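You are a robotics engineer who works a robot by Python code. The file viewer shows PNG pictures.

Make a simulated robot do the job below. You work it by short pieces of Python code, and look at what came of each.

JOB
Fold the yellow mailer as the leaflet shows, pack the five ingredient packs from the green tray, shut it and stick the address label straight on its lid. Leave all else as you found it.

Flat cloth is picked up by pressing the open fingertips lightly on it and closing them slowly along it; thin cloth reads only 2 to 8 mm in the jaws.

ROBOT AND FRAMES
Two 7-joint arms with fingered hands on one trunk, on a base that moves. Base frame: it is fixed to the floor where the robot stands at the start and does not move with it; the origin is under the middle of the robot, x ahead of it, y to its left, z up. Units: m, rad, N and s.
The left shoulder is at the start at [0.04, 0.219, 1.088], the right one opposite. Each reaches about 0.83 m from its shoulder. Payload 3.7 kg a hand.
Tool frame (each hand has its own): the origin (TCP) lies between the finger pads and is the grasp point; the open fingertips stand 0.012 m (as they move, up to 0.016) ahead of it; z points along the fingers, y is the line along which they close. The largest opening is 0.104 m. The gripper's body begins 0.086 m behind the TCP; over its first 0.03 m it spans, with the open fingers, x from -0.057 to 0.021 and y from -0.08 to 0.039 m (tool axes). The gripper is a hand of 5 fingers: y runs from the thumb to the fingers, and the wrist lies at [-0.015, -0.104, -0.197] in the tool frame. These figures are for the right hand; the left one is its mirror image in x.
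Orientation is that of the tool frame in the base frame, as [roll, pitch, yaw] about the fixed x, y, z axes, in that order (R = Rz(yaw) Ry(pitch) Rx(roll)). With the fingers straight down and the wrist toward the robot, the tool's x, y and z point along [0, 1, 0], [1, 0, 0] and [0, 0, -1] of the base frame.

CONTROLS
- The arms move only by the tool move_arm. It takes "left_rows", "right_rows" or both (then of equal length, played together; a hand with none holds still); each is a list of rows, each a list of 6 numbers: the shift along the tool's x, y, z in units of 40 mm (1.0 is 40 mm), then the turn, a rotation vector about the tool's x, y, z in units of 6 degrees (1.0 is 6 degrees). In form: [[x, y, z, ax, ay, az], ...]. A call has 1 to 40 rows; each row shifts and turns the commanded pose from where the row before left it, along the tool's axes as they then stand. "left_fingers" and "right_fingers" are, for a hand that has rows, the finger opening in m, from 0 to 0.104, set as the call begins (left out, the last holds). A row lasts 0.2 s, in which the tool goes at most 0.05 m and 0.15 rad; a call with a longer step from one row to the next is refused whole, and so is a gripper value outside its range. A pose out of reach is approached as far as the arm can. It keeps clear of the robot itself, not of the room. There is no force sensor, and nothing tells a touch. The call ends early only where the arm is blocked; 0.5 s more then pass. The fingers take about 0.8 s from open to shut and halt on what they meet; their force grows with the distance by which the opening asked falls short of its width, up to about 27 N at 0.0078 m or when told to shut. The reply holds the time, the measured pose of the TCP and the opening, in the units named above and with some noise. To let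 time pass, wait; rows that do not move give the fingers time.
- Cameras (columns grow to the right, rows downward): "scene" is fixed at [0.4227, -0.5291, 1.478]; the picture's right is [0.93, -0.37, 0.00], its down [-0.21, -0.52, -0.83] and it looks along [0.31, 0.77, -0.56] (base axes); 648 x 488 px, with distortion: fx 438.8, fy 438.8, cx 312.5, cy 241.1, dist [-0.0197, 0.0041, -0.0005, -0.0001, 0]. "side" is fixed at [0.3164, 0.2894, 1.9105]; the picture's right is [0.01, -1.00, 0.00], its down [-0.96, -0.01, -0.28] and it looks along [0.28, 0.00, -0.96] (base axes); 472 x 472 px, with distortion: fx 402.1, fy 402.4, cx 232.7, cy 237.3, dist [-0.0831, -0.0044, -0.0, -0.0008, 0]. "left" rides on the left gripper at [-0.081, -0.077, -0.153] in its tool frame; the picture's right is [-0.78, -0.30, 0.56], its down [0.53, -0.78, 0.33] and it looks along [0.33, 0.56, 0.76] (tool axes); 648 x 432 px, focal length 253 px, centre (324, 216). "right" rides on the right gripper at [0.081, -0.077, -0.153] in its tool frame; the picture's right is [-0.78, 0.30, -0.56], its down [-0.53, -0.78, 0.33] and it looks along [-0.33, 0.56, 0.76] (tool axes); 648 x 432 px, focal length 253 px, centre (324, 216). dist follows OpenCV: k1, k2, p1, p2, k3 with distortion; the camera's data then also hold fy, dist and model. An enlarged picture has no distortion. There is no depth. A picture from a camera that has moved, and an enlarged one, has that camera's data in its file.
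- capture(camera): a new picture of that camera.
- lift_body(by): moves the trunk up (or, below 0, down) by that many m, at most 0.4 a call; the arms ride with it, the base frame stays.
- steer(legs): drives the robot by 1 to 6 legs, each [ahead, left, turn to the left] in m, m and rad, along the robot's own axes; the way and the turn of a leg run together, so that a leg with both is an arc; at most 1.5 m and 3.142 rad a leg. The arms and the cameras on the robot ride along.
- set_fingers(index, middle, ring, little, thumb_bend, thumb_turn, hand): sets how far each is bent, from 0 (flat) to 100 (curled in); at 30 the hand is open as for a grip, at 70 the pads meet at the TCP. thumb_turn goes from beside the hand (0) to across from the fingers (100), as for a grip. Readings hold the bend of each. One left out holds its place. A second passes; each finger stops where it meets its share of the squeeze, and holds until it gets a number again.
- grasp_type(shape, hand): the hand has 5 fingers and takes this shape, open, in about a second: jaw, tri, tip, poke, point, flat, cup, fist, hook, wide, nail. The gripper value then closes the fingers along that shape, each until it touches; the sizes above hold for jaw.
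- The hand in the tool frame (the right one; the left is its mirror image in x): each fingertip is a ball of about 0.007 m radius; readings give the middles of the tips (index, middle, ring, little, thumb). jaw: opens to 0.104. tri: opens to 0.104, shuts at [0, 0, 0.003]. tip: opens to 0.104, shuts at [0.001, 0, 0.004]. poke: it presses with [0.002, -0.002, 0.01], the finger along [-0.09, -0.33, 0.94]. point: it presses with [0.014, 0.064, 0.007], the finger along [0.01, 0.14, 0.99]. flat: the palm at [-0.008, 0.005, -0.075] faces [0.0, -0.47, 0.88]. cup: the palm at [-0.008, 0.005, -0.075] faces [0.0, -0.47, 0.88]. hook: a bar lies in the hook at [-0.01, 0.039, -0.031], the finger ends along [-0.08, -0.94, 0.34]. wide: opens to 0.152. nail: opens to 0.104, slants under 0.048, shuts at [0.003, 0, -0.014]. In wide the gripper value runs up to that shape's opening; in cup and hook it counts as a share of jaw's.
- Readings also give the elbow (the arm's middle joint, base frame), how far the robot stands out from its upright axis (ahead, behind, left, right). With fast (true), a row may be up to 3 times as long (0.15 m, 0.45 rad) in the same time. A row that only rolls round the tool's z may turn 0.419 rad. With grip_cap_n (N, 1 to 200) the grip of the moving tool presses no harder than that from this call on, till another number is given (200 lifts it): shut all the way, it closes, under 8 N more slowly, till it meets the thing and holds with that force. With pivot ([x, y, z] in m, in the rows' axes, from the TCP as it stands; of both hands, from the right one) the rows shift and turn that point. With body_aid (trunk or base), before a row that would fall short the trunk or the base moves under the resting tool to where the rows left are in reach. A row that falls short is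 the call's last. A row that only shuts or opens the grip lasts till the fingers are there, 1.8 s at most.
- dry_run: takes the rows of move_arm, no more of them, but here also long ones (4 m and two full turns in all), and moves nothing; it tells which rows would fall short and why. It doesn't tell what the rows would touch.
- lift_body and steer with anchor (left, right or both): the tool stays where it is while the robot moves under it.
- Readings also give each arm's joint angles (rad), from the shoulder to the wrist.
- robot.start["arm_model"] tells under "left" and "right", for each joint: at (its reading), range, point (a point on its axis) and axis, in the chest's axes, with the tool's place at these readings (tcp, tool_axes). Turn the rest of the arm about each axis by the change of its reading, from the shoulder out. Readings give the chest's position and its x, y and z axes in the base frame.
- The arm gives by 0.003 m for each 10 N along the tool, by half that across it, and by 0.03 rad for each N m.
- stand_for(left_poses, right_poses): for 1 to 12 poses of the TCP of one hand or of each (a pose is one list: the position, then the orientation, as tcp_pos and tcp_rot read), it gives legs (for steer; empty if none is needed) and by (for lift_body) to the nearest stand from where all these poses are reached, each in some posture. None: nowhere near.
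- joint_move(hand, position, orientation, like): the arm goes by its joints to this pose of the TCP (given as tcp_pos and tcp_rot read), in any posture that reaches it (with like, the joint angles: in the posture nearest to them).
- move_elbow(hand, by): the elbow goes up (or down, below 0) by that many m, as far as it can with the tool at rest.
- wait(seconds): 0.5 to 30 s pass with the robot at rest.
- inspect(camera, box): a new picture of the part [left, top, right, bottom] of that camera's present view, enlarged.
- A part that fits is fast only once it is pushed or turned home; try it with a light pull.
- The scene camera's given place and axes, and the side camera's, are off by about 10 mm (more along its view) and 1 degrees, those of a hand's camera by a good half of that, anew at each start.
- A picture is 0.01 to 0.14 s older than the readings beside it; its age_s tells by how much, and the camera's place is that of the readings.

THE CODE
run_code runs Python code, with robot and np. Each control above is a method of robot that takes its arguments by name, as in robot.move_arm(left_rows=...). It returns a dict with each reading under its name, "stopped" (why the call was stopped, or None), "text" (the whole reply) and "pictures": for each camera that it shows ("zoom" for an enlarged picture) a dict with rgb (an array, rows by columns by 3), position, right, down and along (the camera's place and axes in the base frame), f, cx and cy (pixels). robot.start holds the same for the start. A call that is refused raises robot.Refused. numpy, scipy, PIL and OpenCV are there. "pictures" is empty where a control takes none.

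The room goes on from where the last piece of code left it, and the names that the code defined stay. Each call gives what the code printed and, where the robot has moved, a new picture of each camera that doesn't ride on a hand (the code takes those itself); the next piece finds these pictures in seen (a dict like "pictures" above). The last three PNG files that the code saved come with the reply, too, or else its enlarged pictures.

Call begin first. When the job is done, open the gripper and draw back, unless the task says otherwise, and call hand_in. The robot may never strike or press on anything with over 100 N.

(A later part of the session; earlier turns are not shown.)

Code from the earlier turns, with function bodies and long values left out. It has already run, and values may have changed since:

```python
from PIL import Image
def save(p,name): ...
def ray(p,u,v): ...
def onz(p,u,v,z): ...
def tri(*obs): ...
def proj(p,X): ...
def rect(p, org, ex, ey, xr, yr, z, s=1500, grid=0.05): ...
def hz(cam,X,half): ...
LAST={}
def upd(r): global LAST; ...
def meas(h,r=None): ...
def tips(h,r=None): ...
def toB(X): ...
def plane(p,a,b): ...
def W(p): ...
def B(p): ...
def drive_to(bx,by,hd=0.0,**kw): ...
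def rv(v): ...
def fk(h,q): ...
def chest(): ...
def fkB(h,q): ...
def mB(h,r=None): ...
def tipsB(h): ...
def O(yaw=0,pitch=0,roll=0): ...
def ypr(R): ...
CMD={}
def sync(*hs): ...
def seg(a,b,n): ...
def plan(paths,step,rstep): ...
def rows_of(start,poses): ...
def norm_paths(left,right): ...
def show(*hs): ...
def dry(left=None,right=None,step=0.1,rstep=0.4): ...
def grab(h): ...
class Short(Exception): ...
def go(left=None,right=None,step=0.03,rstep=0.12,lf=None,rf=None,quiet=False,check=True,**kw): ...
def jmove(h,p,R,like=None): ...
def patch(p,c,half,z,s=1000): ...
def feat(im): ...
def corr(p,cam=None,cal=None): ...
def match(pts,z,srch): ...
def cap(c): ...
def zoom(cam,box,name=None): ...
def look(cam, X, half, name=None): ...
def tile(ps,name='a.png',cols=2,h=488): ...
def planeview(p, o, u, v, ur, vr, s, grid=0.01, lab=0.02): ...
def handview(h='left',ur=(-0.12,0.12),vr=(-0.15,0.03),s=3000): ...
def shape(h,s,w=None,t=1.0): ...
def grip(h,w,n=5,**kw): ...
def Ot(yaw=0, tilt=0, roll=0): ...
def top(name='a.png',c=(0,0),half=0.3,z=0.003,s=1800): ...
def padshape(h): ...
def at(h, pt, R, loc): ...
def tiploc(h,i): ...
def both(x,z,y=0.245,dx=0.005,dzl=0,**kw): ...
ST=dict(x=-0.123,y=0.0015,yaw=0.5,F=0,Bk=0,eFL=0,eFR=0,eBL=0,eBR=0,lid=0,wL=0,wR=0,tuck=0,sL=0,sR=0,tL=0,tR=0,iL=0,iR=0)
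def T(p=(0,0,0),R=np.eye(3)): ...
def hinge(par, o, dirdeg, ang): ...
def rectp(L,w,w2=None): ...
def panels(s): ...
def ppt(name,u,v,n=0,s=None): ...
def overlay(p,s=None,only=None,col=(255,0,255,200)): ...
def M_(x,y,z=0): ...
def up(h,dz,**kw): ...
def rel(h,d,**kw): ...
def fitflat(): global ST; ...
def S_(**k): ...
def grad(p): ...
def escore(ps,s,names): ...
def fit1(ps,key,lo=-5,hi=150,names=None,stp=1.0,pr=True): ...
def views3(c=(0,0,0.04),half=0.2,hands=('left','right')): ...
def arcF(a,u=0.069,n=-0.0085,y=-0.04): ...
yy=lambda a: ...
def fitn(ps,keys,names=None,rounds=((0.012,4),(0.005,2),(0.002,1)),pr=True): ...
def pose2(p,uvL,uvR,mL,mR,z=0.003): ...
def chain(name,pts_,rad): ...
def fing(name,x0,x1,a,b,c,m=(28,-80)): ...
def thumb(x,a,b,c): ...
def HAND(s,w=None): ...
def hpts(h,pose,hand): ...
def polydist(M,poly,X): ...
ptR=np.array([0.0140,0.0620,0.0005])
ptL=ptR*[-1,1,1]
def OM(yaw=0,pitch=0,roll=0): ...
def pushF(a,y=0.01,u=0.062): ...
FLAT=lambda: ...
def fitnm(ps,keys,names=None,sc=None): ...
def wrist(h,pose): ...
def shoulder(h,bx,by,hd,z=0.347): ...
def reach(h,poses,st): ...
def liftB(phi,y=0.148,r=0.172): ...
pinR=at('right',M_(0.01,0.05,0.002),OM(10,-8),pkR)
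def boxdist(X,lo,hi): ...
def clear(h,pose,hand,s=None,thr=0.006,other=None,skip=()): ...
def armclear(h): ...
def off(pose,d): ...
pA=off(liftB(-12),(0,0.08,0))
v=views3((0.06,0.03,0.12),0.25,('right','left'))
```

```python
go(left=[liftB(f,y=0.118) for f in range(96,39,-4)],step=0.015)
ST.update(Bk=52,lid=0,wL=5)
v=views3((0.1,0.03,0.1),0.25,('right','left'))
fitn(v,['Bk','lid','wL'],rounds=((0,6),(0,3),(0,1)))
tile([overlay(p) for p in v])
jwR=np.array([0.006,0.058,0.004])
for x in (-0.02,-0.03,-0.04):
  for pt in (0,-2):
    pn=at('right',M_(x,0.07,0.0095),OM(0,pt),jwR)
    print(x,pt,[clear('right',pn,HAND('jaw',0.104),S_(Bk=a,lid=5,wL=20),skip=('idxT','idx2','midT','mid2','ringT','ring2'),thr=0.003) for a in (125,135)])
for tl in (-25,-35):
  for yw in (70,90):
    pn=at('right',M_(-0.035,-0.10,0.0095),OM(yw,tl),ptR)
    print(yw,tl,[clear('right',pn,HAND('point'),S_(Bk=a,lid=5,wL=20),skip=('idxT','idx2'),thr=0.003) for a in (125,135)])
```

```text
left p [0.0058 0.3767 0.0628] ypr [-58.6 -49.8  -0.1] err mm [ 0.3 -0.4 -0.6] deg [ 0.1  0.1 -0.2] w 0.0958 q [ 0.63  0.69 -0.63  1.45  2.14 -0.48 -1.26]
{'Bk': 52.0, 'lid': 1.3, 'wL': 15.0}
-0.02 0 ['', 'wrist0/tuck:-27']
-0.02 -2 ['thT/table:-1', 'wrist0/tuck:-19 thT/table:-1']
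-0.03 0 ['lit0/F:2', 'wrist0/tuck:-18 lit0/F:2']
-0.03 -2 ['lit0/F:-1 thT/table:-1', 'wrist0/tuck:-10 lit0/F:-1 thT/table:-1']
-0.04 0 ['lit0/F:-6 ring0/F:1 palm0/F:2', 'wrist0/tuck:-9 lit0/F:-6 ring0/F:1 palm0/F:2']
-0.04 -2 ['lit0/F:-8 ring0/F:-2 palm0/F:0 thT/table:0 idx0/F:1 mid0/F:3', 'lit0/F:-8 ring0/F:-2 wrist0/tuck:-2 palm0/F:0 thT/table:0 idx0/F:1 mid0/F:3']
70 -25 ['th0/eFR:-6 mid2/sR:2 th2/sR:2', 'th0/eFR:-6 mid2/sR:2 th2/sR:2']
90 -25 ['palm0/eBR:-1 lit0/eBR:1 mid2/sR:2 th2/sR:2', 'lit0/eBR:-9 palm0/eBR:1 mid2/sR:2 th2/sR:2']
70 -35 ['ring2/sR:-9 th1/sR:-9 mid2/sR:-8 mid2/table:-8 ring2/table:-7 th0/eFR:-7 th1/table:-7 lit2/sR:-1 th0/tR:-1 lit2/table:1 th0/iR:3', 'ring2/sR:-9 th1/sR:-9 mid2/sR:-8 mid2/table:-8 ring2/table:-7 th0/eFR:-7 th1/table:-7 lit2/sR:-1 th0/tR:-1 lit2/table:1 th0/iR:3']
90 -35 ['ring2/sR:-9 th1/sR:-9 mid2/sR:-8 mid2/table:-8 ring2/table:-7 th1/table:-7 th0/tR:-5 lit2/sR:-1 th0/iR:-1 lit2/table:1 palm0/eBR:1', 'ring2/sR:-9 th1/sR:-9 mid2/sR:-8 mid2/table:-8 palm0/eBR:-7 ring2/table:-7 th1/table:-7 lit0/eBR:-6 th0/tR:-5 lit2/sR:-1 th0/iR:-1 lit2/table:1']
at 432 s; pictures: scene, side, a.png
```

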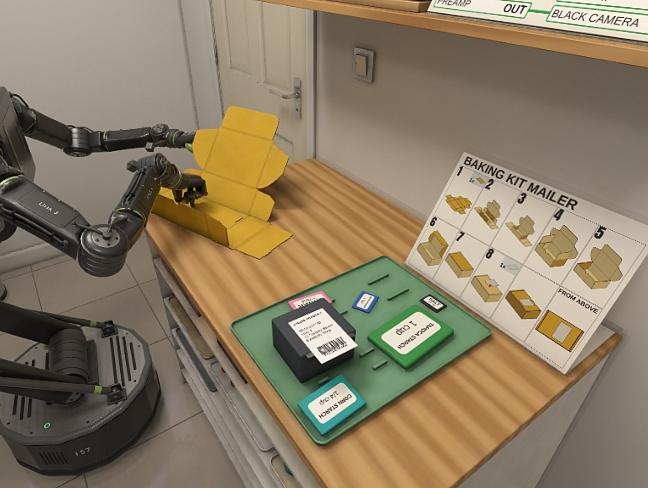

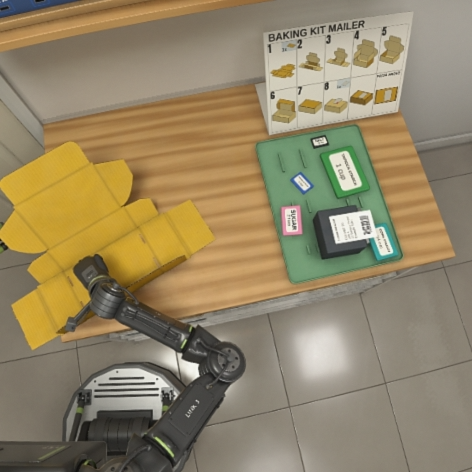

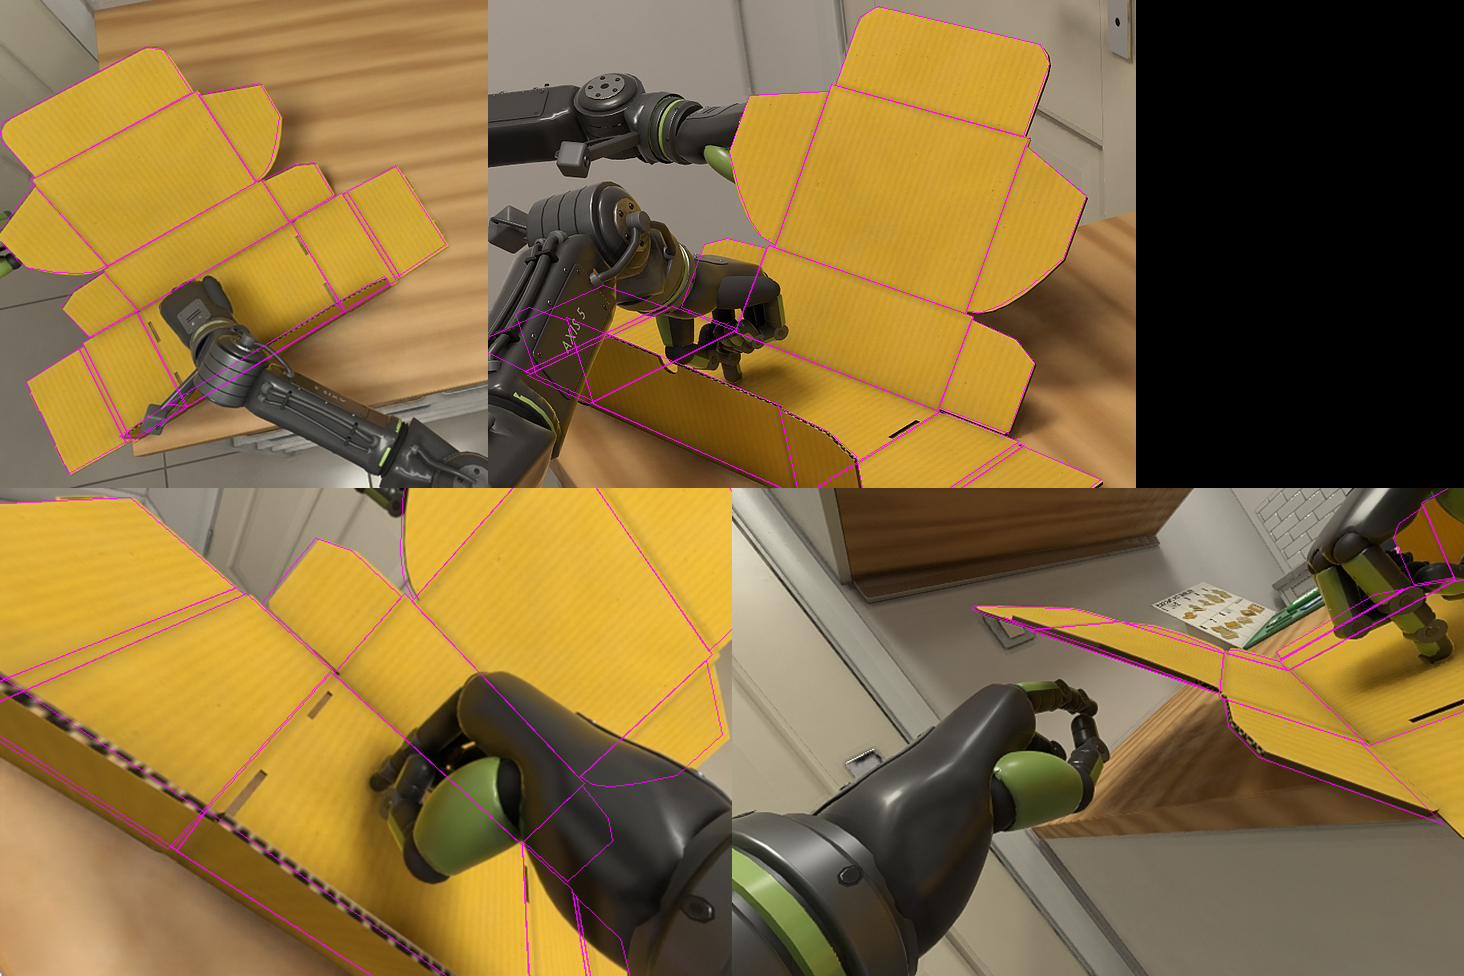

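```python
go(right=[off(pinR,(0,0,0.03)),off(pinR,(-0.02,0,0.12))],quiet=True); sync('right')
shape('right','jaw',0.104,t=0.5)
upd(robot.set_fingers(thumb_bend=20,hand='right')); upd(robot.wait(seconds=1.5)); print(LAST['right_fingertips'])
jw=tiploc('right',0)
pn=at('right',M_(-0.025,0.075,0.0095),OM(0,0),jw)
go(right=off(pn,(0,0,0.11)),quiet=True)
go(right=off(pn,(0,0,0.012)),step=0.015)
go(right=off(pn,(0,0,-0.008)),step=0.005); print(tipsB('right')); armclear('right')
tile([overlay(p) for p in views3((0.0,0.03,0.08),0.2,('right','left'))])
```

```text
[[0.0058, 0.0596, 0.0026], [-0.011, 0.0592, 0.0041], [-0.0267, 0.0592, 0.0003], [-0.0432, 0.0566, -0.0199], [-0.0011, -0.0665, -0.001]]
right p [-0.2438  0.1909  0.0229] ypr [19.6 -0.  -0.4] err mm [ 0.9 -1.  -1.2] deg [-0.4 -0.2  0.1] w 0.1109 q [ 0.9   0.76 -1.1   2.28  0.72 -1.4   0.8 ]
right p [-0.244   0.192   0.0122] ypr [19.6 -2.1 -0.6] err mm [0.7 0.1 8.1] deg [ 0.1 -2.2  0.1] w 0.1109 q [ 0.88  0.77 -1.13  2.28  0.65 -1.34  0.81]
[[-0.1897  0.2174  0.0117]
 [-0.1851  0.2012  0.0115]
 [-0.1793  0.1866  0.0144]
 [-0.177   0.1702  0.0346]
 [-0.3063  0.1687  0.0108]]
right elbow [-0.473 -0.115  0.142] wrist [-0.342  0.14   0.205] {}
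at 443 s; pictures: scene, side, a.png
```

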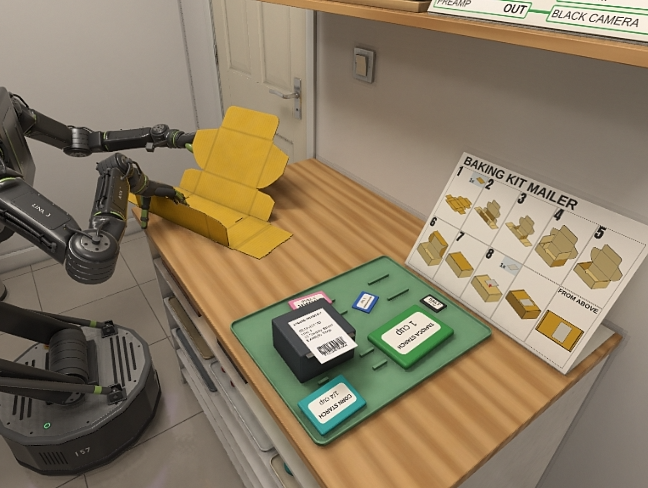

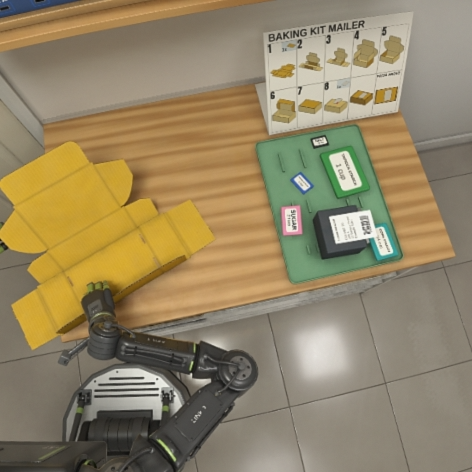

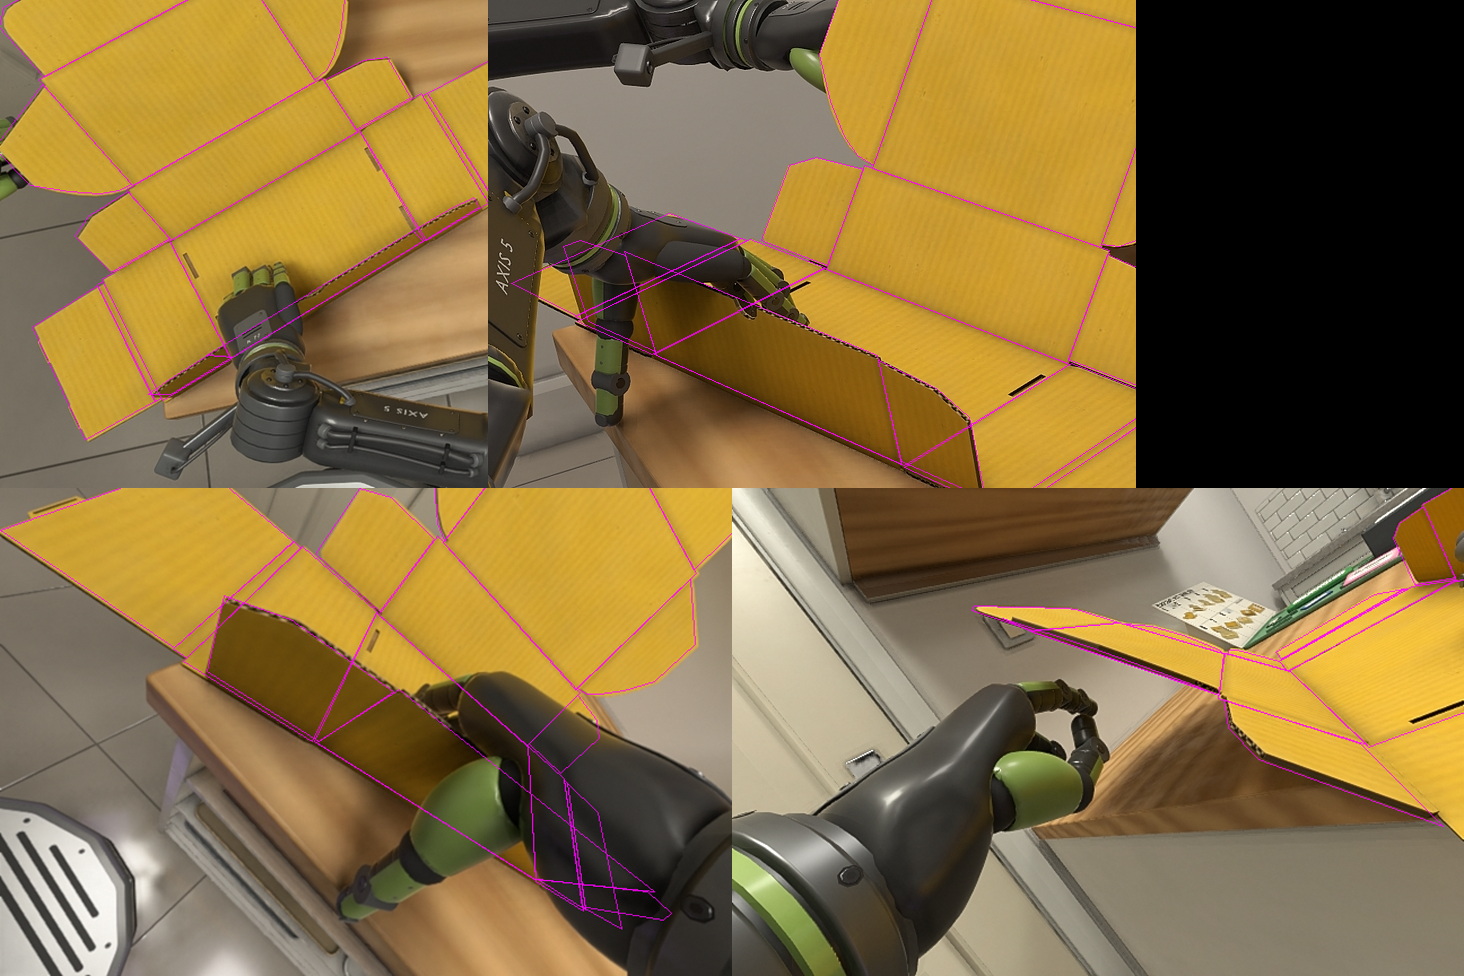

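```python
def liftB(phi,y=0.10,r=0.14):
    p=M_(0.076+r*np.cos(np.radians(phi)),y,r*np.sin(np.radians(phi)))
    return at('left',p,OM(-86,np.interp(phi,[60,110],[-50,-35])),ptL)
for f in range(44,136,10):
    s=S_(Bk=max(52,f+2),lid=3)
    print(f,clear('left',liftB(f),HAND('point'),s,other=(CMD['right'],HAND('jaw',0.11)),thr=0.004))
go(left=[liftB(f) for f in range(40,121,4)],step=0.01); armclear('left')
ST.update(Bk=120,lid=5)
v=views3((0.0,0.03,0.1),0.25,('right','left'))
fitn(v,['Bk','lid','wL'],rounds=((0,6),(0,3),(0,1)))
fitnm(v,['x','y','yaw','Bk','lid'])
tile([overlay(p) for p in v]); show('right')
```

```text
44 
54 idx2/lid:-3 idx2/wL:-3 palm0/wL:3
64 idx2/lid:-2 idx2/wL:-2 thT/wL:3
74 idx2/lid:-2 idx2/wL:-2 thT/wL:2
84 idx2/lid:-1 idx2/wL:-1 thT/wL:1
94 idxT/lid:-1 th2/wL:-1 idx2/wL:0
104 th2/wL:-2 idxT/lid:-1 idx2/wL:1
114 th2/wL:-2 idxT/lid:-1 idx2/wL:2
124 th2/wL:-2 idxT/lid:-1 idx2/wL:2
134 th2/wL:-2 idxT/lid:-1 idx2/wL:3
left p [-0.177   0.304   0.0841] ypr [-66.2 -35.1  -0.1] err mm [ 0.1  0.4 -2. ] deg [-0.1  0.   0.2] w 0.0 q [ 0.85  0.93 -1.09  2.16  0.87 -0.45  0.3 ]
left elbow [-0.34   0.766  0.161] wrist [-0.241  0.491  0.187] {}
{'Bk': 122.0, 'lid': 3.0, 'wL': 14.3}
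{'x': -0.1411, 'y': 0.155, 'yaw': 19.4, 'Bk': 122.1, 'lid': 3.3} 11821
right p [-0.2428  0.1917  0.0094] ypr [19.8 -1.9 -0.5] err mm [ 2.  -0.2  5.3] deg [ 0.1 -1.9  0.3] w 0.1112 q [ 0.88  0.77 -1.14  2.28  0.65 -1.34  0.81]
at 449 s; pictures: scene, side, a.png
```

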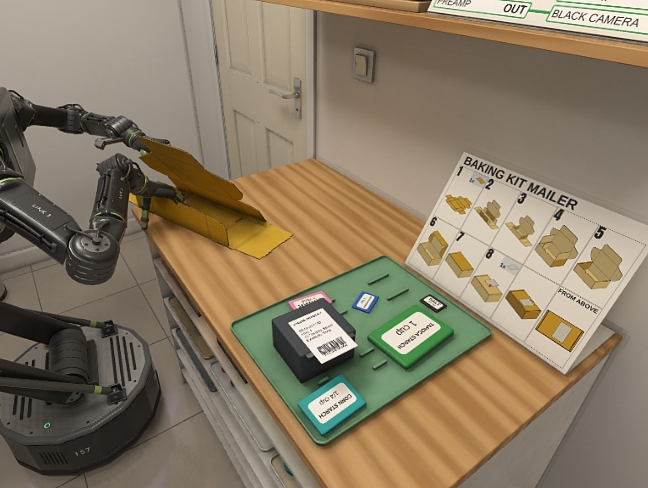

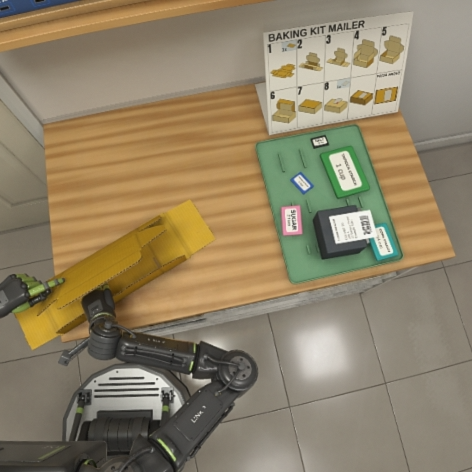

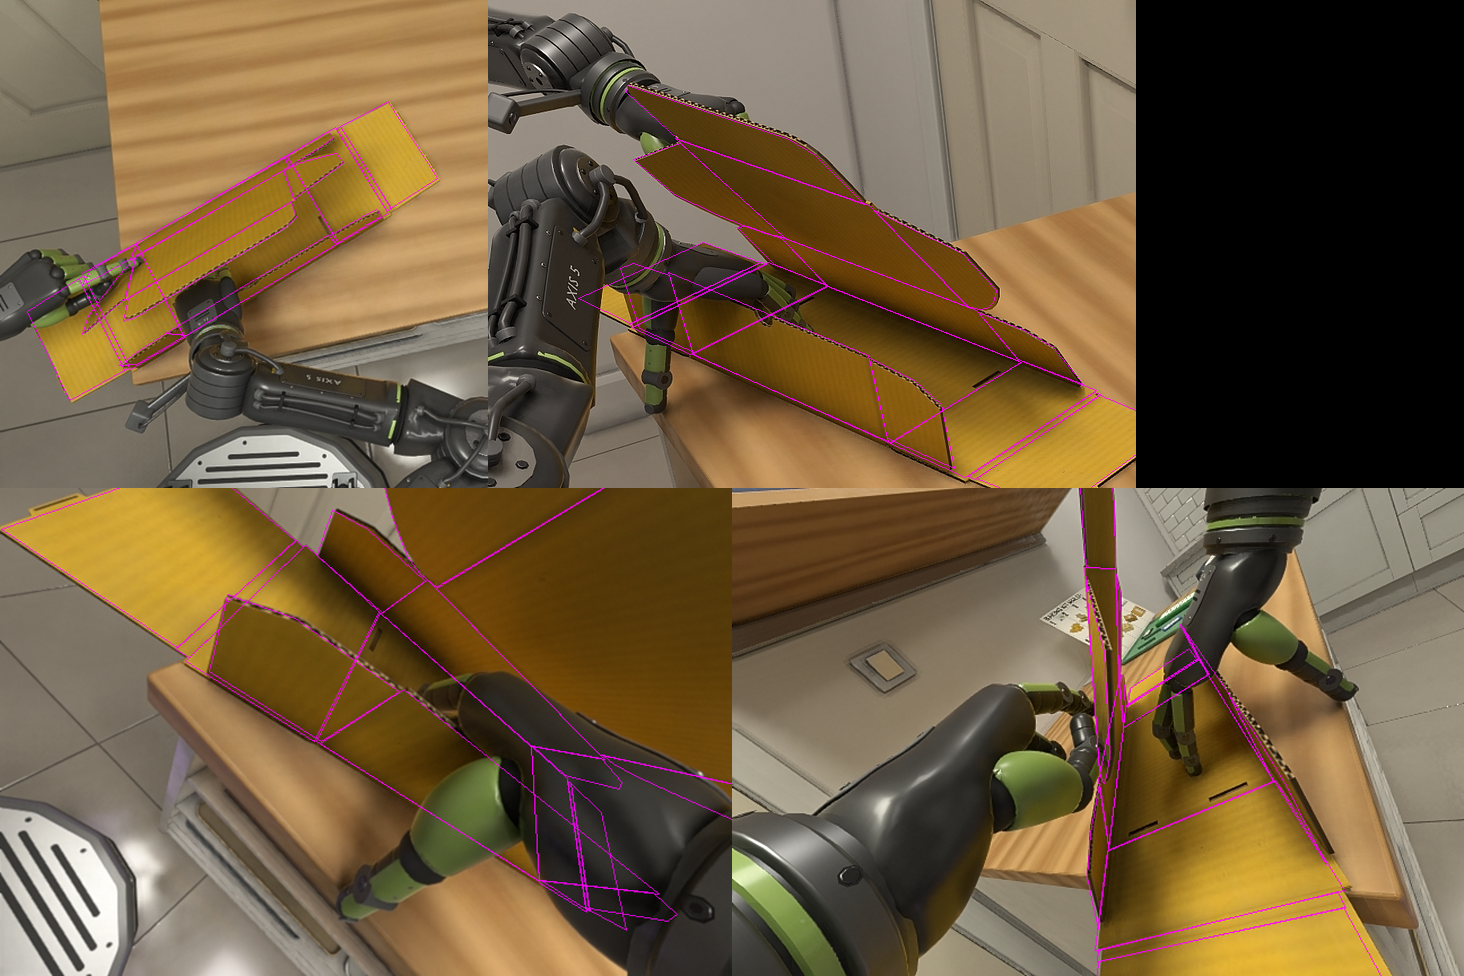

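```python
go(left=[liftB(f) for f in (124,128,132)],step=0.01)
ST.update(Bk=134,lid=3)
v=views3((0.0,0.03,0.1),0.25,('right','left'))
fitn(v,['Bk','lid'],rounds=((0,3),(0,1))); i1=[overlay(p) for p in v[1:3]]
go(left=[liftB(f) for f in range(128,67,-4)],step=0.012)
ST.update(Bk=90,lid=1)
v=views3((0.03,0.03,0.12),0.25,('right','left'))
fitn(v,['Bk','lid','wL'],rounds=((0,6),(0,3),(0,1)))
tile(i1+[overlay(p) for p in (v[1],v[3])])
```

```text
left p [-0.1971  0.2965  0.0683] ypr [-66.2 -35.1  -0.1] err mm [ 1.3  0.7 -0.6] deg [-0.1  0.   0.3] w 0.0 q [ 0.74  0.89 -1.05  2.2   0.73 -0.48  0.36]
{'Bk': 133.3, 'lid': 4.3}
left p [-0.0547  0.3353  0.0842] ypr [-66.4 -47.5  -0. ] err mm [ 2.3 -0.9 -0.2] deg [0.1 0.  0.1] w 0.0 q [ 0.71  0.79 -0.82  1.66  2.09 -0.4  -1.08]
{'Bk': 89.3, 'lid': -1.7, 'wL': 13.7}
at 454 s; pictures: scene, side, a.png
```

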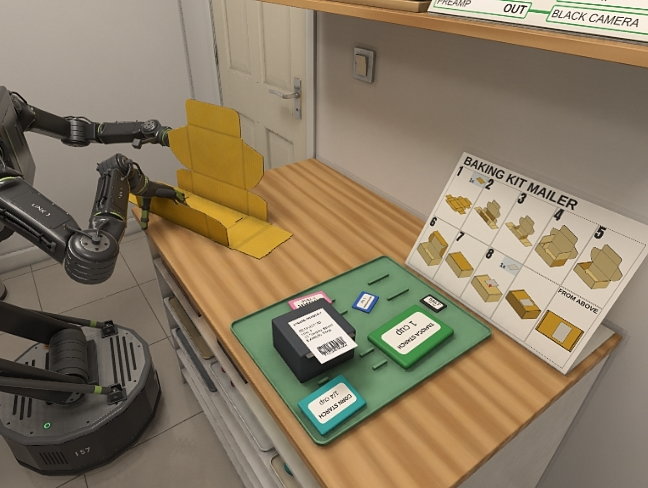

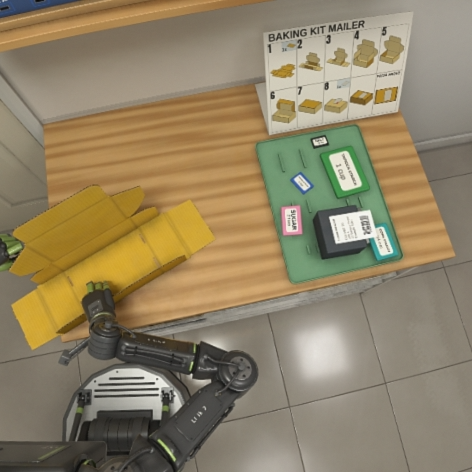

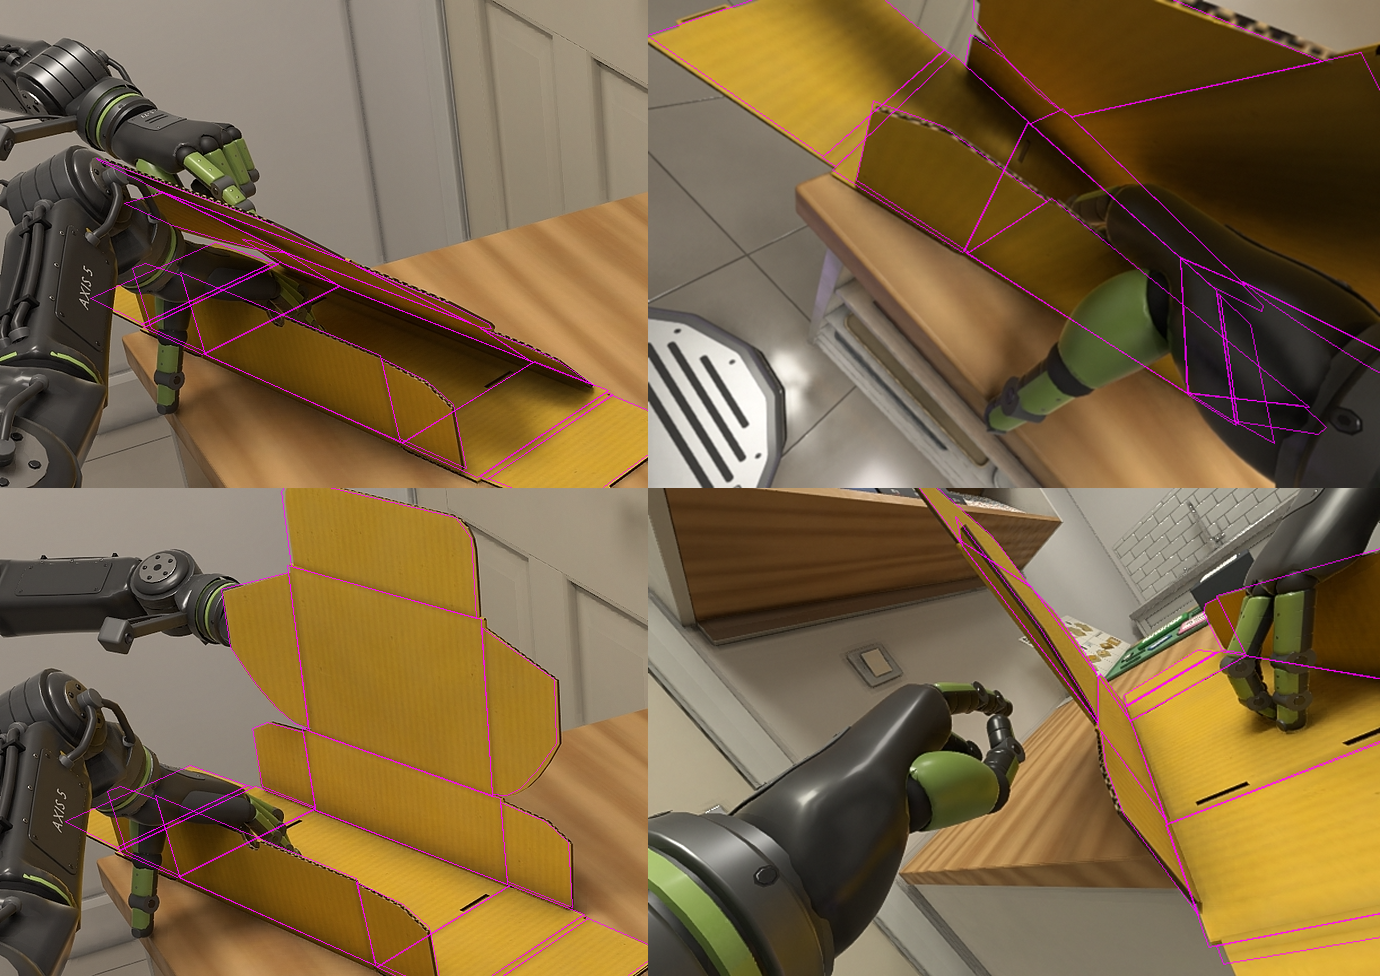

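```python
ST.update(Bk=89.3,lid=-1.5,wL=14)
def earpose(key,e,h,z=0.04,u=0.057,yaw=None,tilt=-38):
    g=1 if key[-1]=='L' else -1
    vs=np.sign(panels(ST)[key][1][2][1])
    p=ppt(key,u,vs*z,-0.0085,S_(**{key:e}))
    if yaw is None: yaw=np.interp(e,[0,130],[-92,-100] if key[1]=='F' else [-100,-85])
    return at(h,p,OM(g*yaw,tilt),ptL if h=='left' else ptR)
pn=at('right',M_(-0.025,0.005,0.0095),OM(0,0),jw)
for key in('eFL','eBL'):
    for e in (-15,0,20,45,70,90,110,125,135): print(key,e,clear('left',earpose(key,e,'left'),HAND('point'),S_(**{'eFL':90 if key=='eBL' else 0,key:max(e,0)}),other=(pn,HAND('jaw',0.11)),thr=0.004))
print(clear('right',pn,HAND('jaw',0.11),S_(eFL=135,eBL=135)))
```

```text
eFL -15 
eFL 0 idx2/eFL:-3
eFL 20 idxT/eFL:0
eFL 45 idxT/eFL:0
eFL 70 idxT/eFL:0
eFL 90 idxT/eFL:0
eFL 110 idxT/eFL:0
eFL 125 idxT/eFL:0
eFL 135 idxT/eFL:0
eBL -15 
eBL 0 idxT/eBL:0
eBL 20 idxT/eBL:0
eBL 45 idxT/eBL:0
eBL 70 idxT/eBL:0
eBL 90 idxT/eBL:0
eBL 110 idxT/eBL:0
eBL 125 idxT/eBL:0
eBL 135 idxT/eBL:0
idxT/base:-2 midT/base:-2 idxT/table:0 midT/table:0 ringT/base:2 thT/table:2 lit0/F:4 ringT/table:4 palm0/F:5
at 454 s; pictures: none, as the robot has not moved
```

```python
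def chk(h,path,hand,s=None,thr=0.004,other=None,skip=()):
    out=plan(norm_paths(path if h=='left' else None,path if h=='right' else None),0.015,0.1)[h]; bad=0
    for i,p in enumerate(out):
        c=clear(h,p,hand,s,thr,other,skip)
        if c: bad+=1; print('  row',i,'of',len(out),c[:150]) if bad<5 else None
    return bad==0
def safe(h,path,hand,**kw):
    ck={k:kw.pop(k) for k in('s','thr','other','skip') if k in kw}
    if not chk(h,path,hand,**ck): raise Short('path not clear')
    return go(**{h:path},**kw)
rel('right',[0,0,0.016],quiet=True); sync('right')
go(right=off(pn,(0,0,0.008)),step=0.015,quiet=True); go(right=off(pn,(0,0,-0.009)),step=0.005)
PT=HAND('point')
e0=earpose('eBL',-18,'left')
safe('left',[off(CMD['left'],(0.01,0.1,0)),off(e0,(0,0.04,0)),e0],PT); armclear('left')
go(left=[earpose('eBL',e,'left') for e in range(-10,131,7)],step=0.008)
ST.update(eBL=128)
v=views3((0.03,0.1,0.05),0.15,('right','left'))
fit1(v,'eBL',100,150); i1=[overlay(p) for p in (v[0],v[1])]
go(left=[earpose('eBL',e,'left') for e in range(123,55,-7)],step=0.01)
v=views3((0.03,0.1,0.05),0.15,('right','left'))
fit1(v,'eBL',50,130); fitnm(v,['x','y','yaw','Bk'])
tile(i1+[overlay(p) for p in v],cols=3)
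```

```text
right p [-0.2192  0.1256  0.0094] ypr [19.2 -0.9  0.1] err mm [ 1.4 -0.5  6.3] deg [ 0.3 -0.8 -0.2] w 0.1114 q [ 0.87  0.93 -1.06  2.17  0.82 -1.18  0.63]
left p [-0.0923  0.3983  0.0017] ypr [-80.4 -38.1   0. ] err mm [ 3.  -1.3 -1.7] deg [-0.1 -0.   0.2] w 0.0 q [ 0.59  0.81 -0.71  1.49  2.2  -0.85 -1.36]
left elbow [-0.365  0.749  0.11 ] wrist [-0.112  0.601  0.093] {}
left p [-0.1503  0.297   0.0024] ypr [-65.6 -38.4   0.1] err mm [ 1.8 -0.5 -1.9] deg [-0.4 -0.2 -0. ] w 0.0961 q [ 0.56  0.79 -0.96  1.92  1.07 -0.29 -0.18]
eBL 132.0 score 572 median 295
left p [-0.163   0.3618  0.0024] ypr [-73.7 -38.3   0.1] err mm [ 0.1  0.2 -1.9] deg [-0.2 -0.1  0.1] w 0.0 q [ 0.5   0.96 -0.87  1.89  2.04 -0.4  -1.12]
eBL 90.0 score 569 median 245
{'x': -0.142, 'y': 0.1544, 'yaw': 20.0, 'Bk': 85.5} 9629
at 467 s; pictures: scene, side
```

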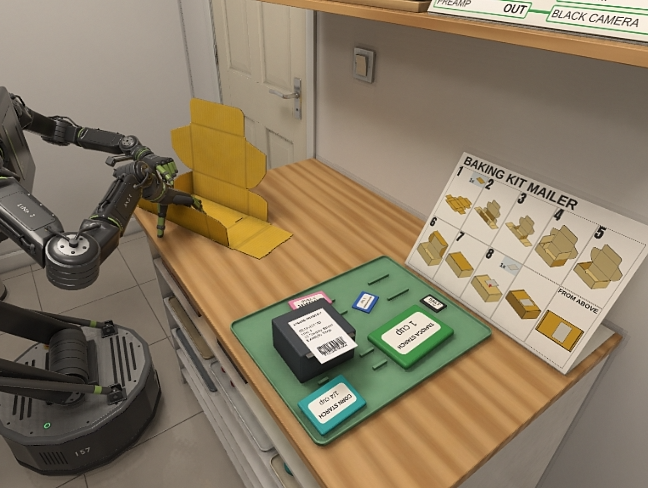

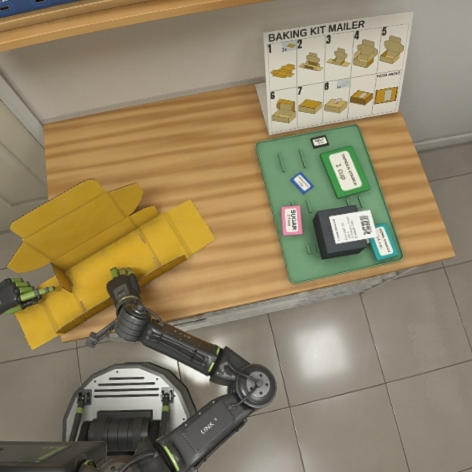

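View /workdir/runs/start0/a.png

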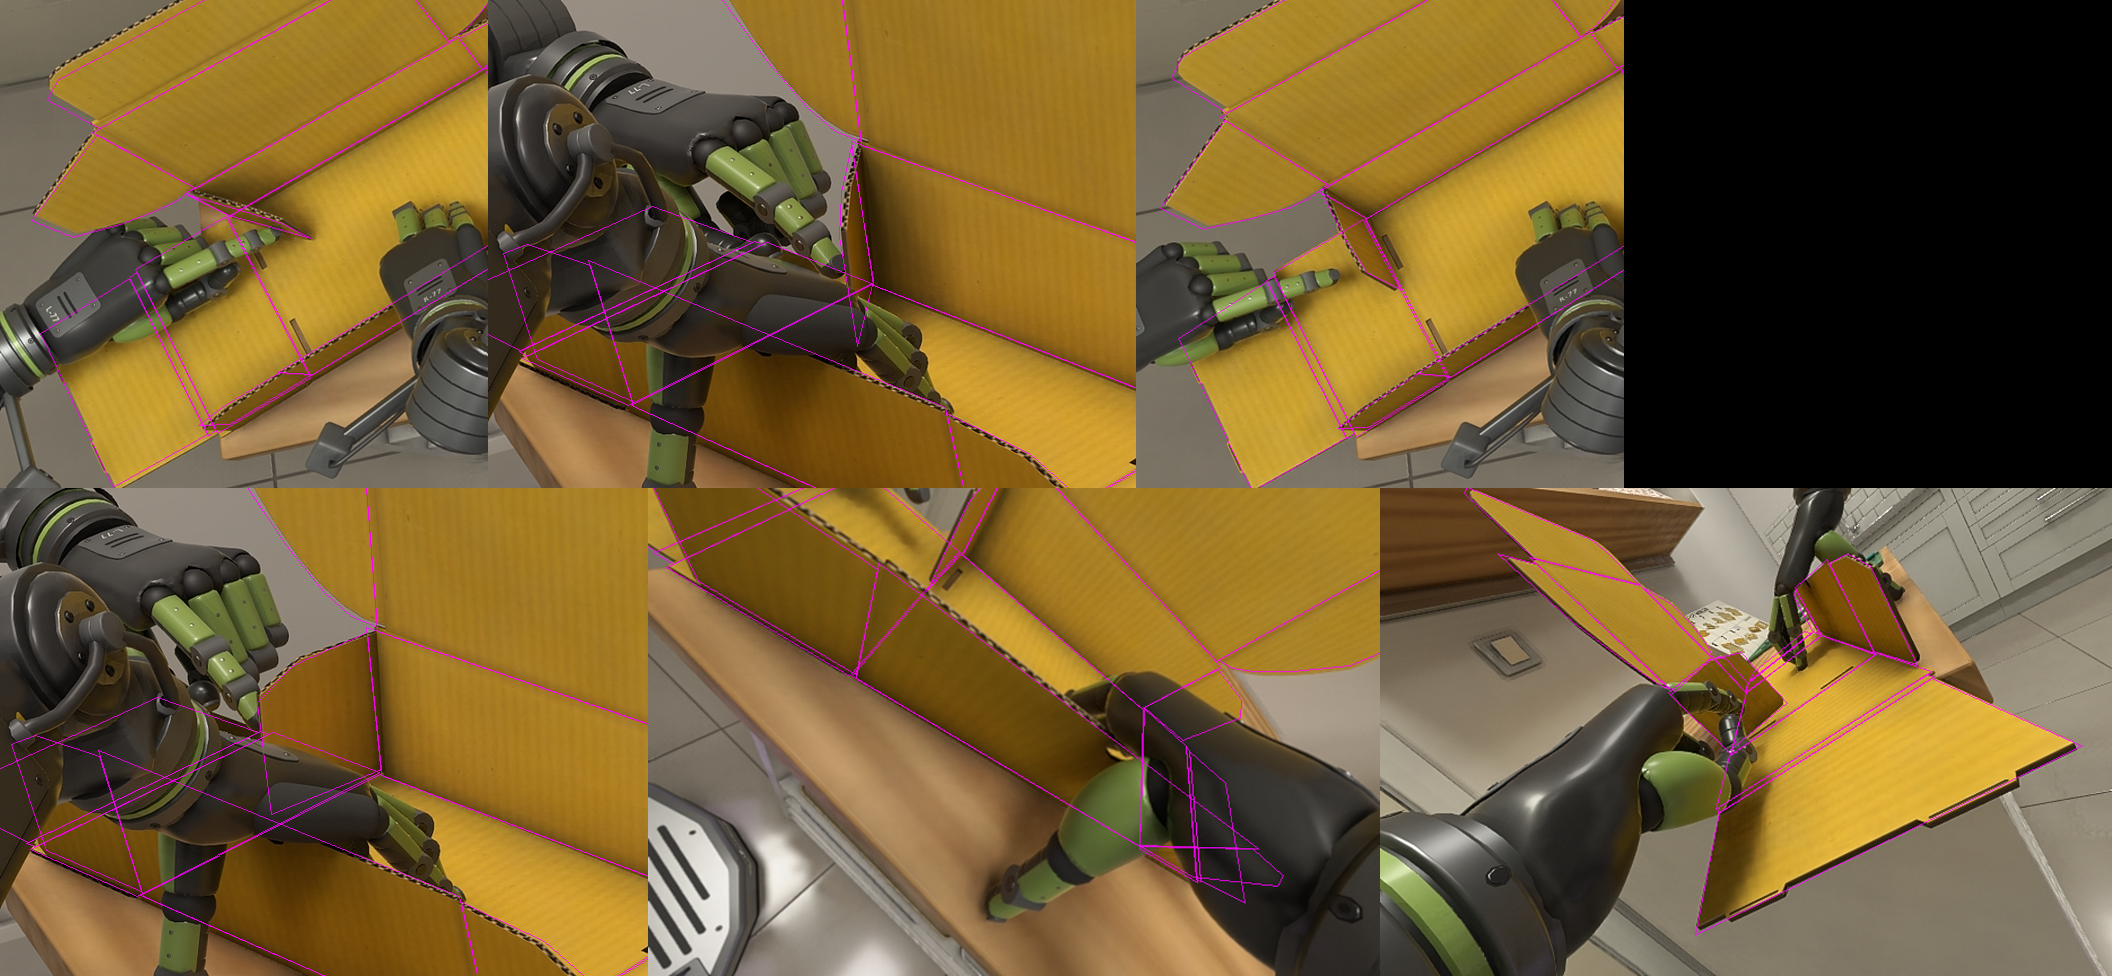

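```python
_tile=tile
def tile(ps,name='a.png',cols=2,h=488):
    _tile(ps,name,cols,h); im=Image.open(name)
    if max(im.size)>1900: k=1900/max(im.size); im.resize((int(im.width*k),int(im.height*k)),Image.LANCZOS).save(name)
e0=earpose('eFL',-20,'left')
path=[off(CMD['left'],(0,0.07,0.01)),off(e0,(0,0.05,0.01)),e0]
print(chk('left',path,PT,other=(pn,HAND('jaw',0.11))))
r=dry(left=path+[earpose('eFL',e,'left') for e in range(-10,131,14)])
```

```text
True
every row is in reach
left fingertips at the last pose, as now bent (base frame): [[0.455, 0.692, 0.864], [0.44, 0.784, 0.867], [0.453, 0.794, 0.868], [0.462, 0.802, 0.872], [0.436, 0.729, 0.865]]
at 467 s; pictures: scene, side
```

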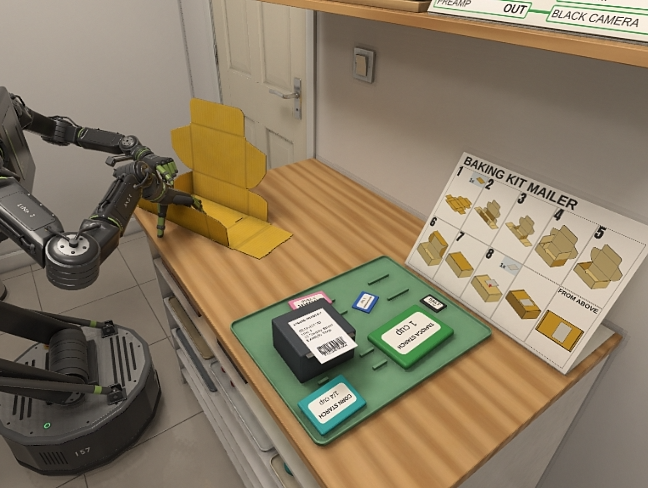

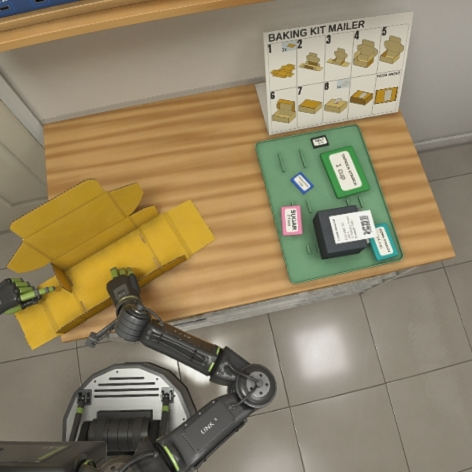

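```python
go(left=path); armclear('left')
go(left=[earpose('eFL',e,'left') for e in range(-10,131,7)],step=0.008)
ST.update(eFL=128)
v=views3((-0.03,0.1,0.05),0.15,('right','left'))
fit1(v,'eFL',100,150); i1=[overlay(p) for p in (v[0],)]
go(left=[earpose('eFL',e,'left') for e in range(123,55,-7)],step=0.01)
rel('left',[-0.01,0.03,0.01],quiet=True)
v=views3((-0.0,0.1,0.05),0.15,('right','left'))
fit1(v,'eFL',50,130); fitnm(v,['x','y','yaw','Bk','F','eFL','eBL'])
tile(i1+[overlay(p) for p in (v[0],v[2],v[3])],cols=2)
```

```text
left p [-0.3022  0.3289  0.0016] ypr [-72.1 -37.9   0.1] err mm [-0.8  1.4 -0.1] deg [ 0.1 -0.1 -0. ] w 0.0 q [ 0.82  1.1  -1.62  2.33  2.44  0.26 -1.56]
left elbow [-0.377  0.803  0.182] wrist [-0.349  0.524  0.094] {}
left p [-0.1932  0.2781  0.0062] ypr [-80. -38.   0.] err mm [ 1.6  0.5 -0.9] deg [-0.  -0.  -0.1] w 0.0 q [ 0.99  0.86 -1.5   1.9   2.32 -0.13 -1.26]
eFL 132.0 score 416 median 226
left p [-0.2235  0.3381  0.006 ] ypr [-75.9 -38.1   0.2] err mm [ 1.5 -0.4 -0.8] deg [-0.1 -0.2 -0.1] w 0.096 q [ 0.81  1.08 -1.39  2.09  2.36 -0.09 -1.36]
eFL 92.0 score 525 median 288
{'x': -0.1433, 'y': 0.1545, 'yaw': 19.0, 'Bk': 84.4, 'F': 89.0, 'eFL': 93.0, 'eBL': 88.7} 9416
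at 478 s; pictures: scene, side, a.png
```

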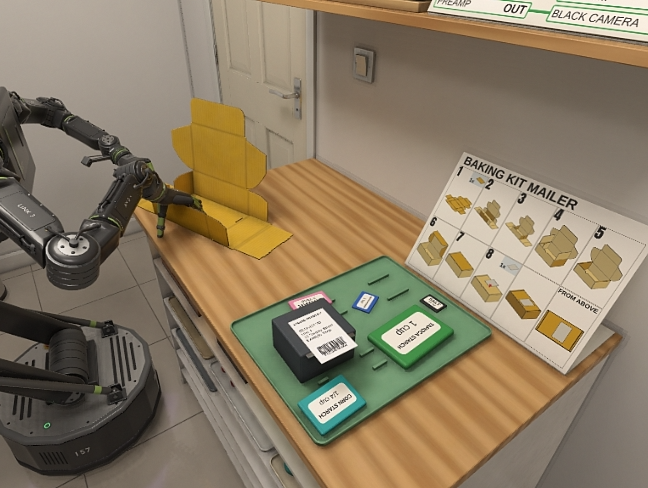

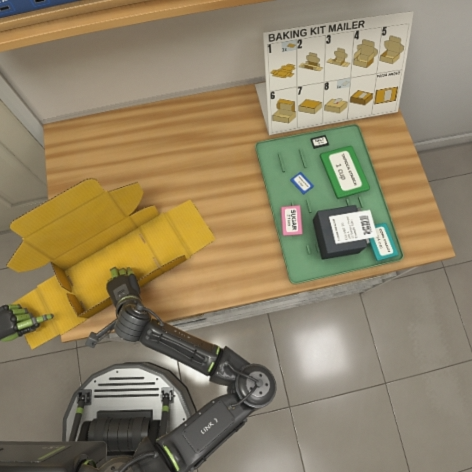

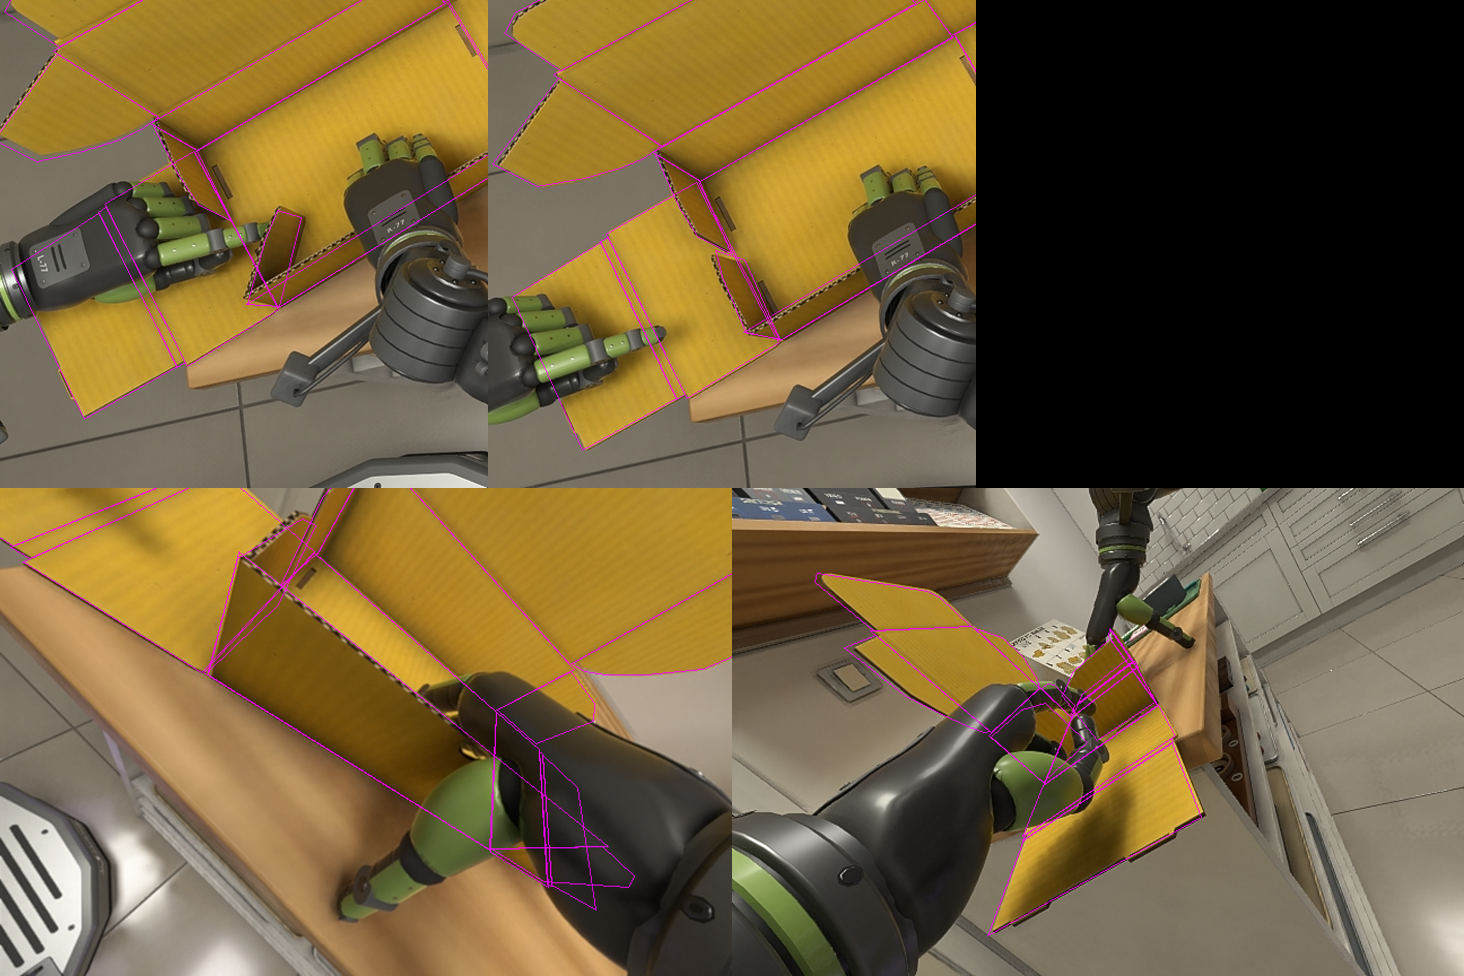

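```python
go(left=[off(CMD['left'],(0,0.03,0.16))],right=[off(CMD['right'],(0,0,0.12))],quiet=True); sync()
go(left=([-0.36,0.55,0.22],O(-30,0)),right=([-0.33,0.05,0.2],O(10,0)),quiet=True)
upd(robot.lift_body(by=0.03))
drive_to(-0.62,-0.03,np.radians(14)); sync(); show()
shape('right','point',t=0); shape('left','jaw',0.104,t=0.5)
upd(robot.set_fingers(thumb_bend=20,hand='left')); upd(robot.wait(seconds=1.5)); jl=tiploc('left',0); print(LAST['left_fingertips'])
pnL=at('left',M_(-0.025,0.0,0.0095),OM(0,0),jl)
def yawR(key,e): return -np.interp(e,[0,130],[85,95] if key[1]=='F' else [72,80])
for key in('eBR','eFR'):
    for e in (-28,-15,0,20,45,70,90,110,125,135): print(key,e,clear('right',earpose(key,e,'right',z=0.045,yaw=yawR(key,e)),PT,S_(**{'eBR':90 if key=='eFR' else 0,key:max(e,0)}),other=(pnL,HAND('jaw',0.11)),thr=0.004))
print(clear('left',pnL,HAND('jaw',0.11),S_(eFR=135,eBR=135)))
print(np.linalg.norm(wrist('right',earpose('eBR',-28,'right',z=0.045,yaw=yawR('eBR',0)))-fkB('right',LAST['right_joint angles'])[2][1]))
```

```text
Traceback (most recent call last):
  File "code58", line 3, in <module>
    go(left=([-0.36,0.55,0.22],O(-30,0)),right=([-0.33,0.05,0.2],O(10,0)),quiet=True)
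    ~~^^^^^^^^^^^^^^^^^^^^^^^^^^^^^^^^^^^^^^^^^^^^^^^^^^^^^^^^^^^^^^^^^^^^^^^^^^^^^^^
  File "code15", line 10, in go
    if bad or 'every row is in reach' not in r['text']: raise Short('NOT MOVED (%d rows) '%len(idx)+' | '.join(bad)+('' if bad else r['text']))
                                                        ^^^^^^^^^^^^^^^^^^^^^^^^^^^^^^^^^^^^^^^^^^^^^^^^^^^^^^^^^^^^^^^^^^^^^^^^^^^^^^^^^^^^^^^
Short: NOT MOVED (9 rows) left hand would fall short: row 2, 3, 4, 5, 6, 7, 8, 9 (row 2: joint 4 at its end (1 is at the shoulder); short by 0.007 m and 0.035 rad; the last pose is in reach with the trunk moved by -0.1 m; with body_aid the robot looks for a place from which the rows are in reach)
at 479 s; pictures: scene, side
```

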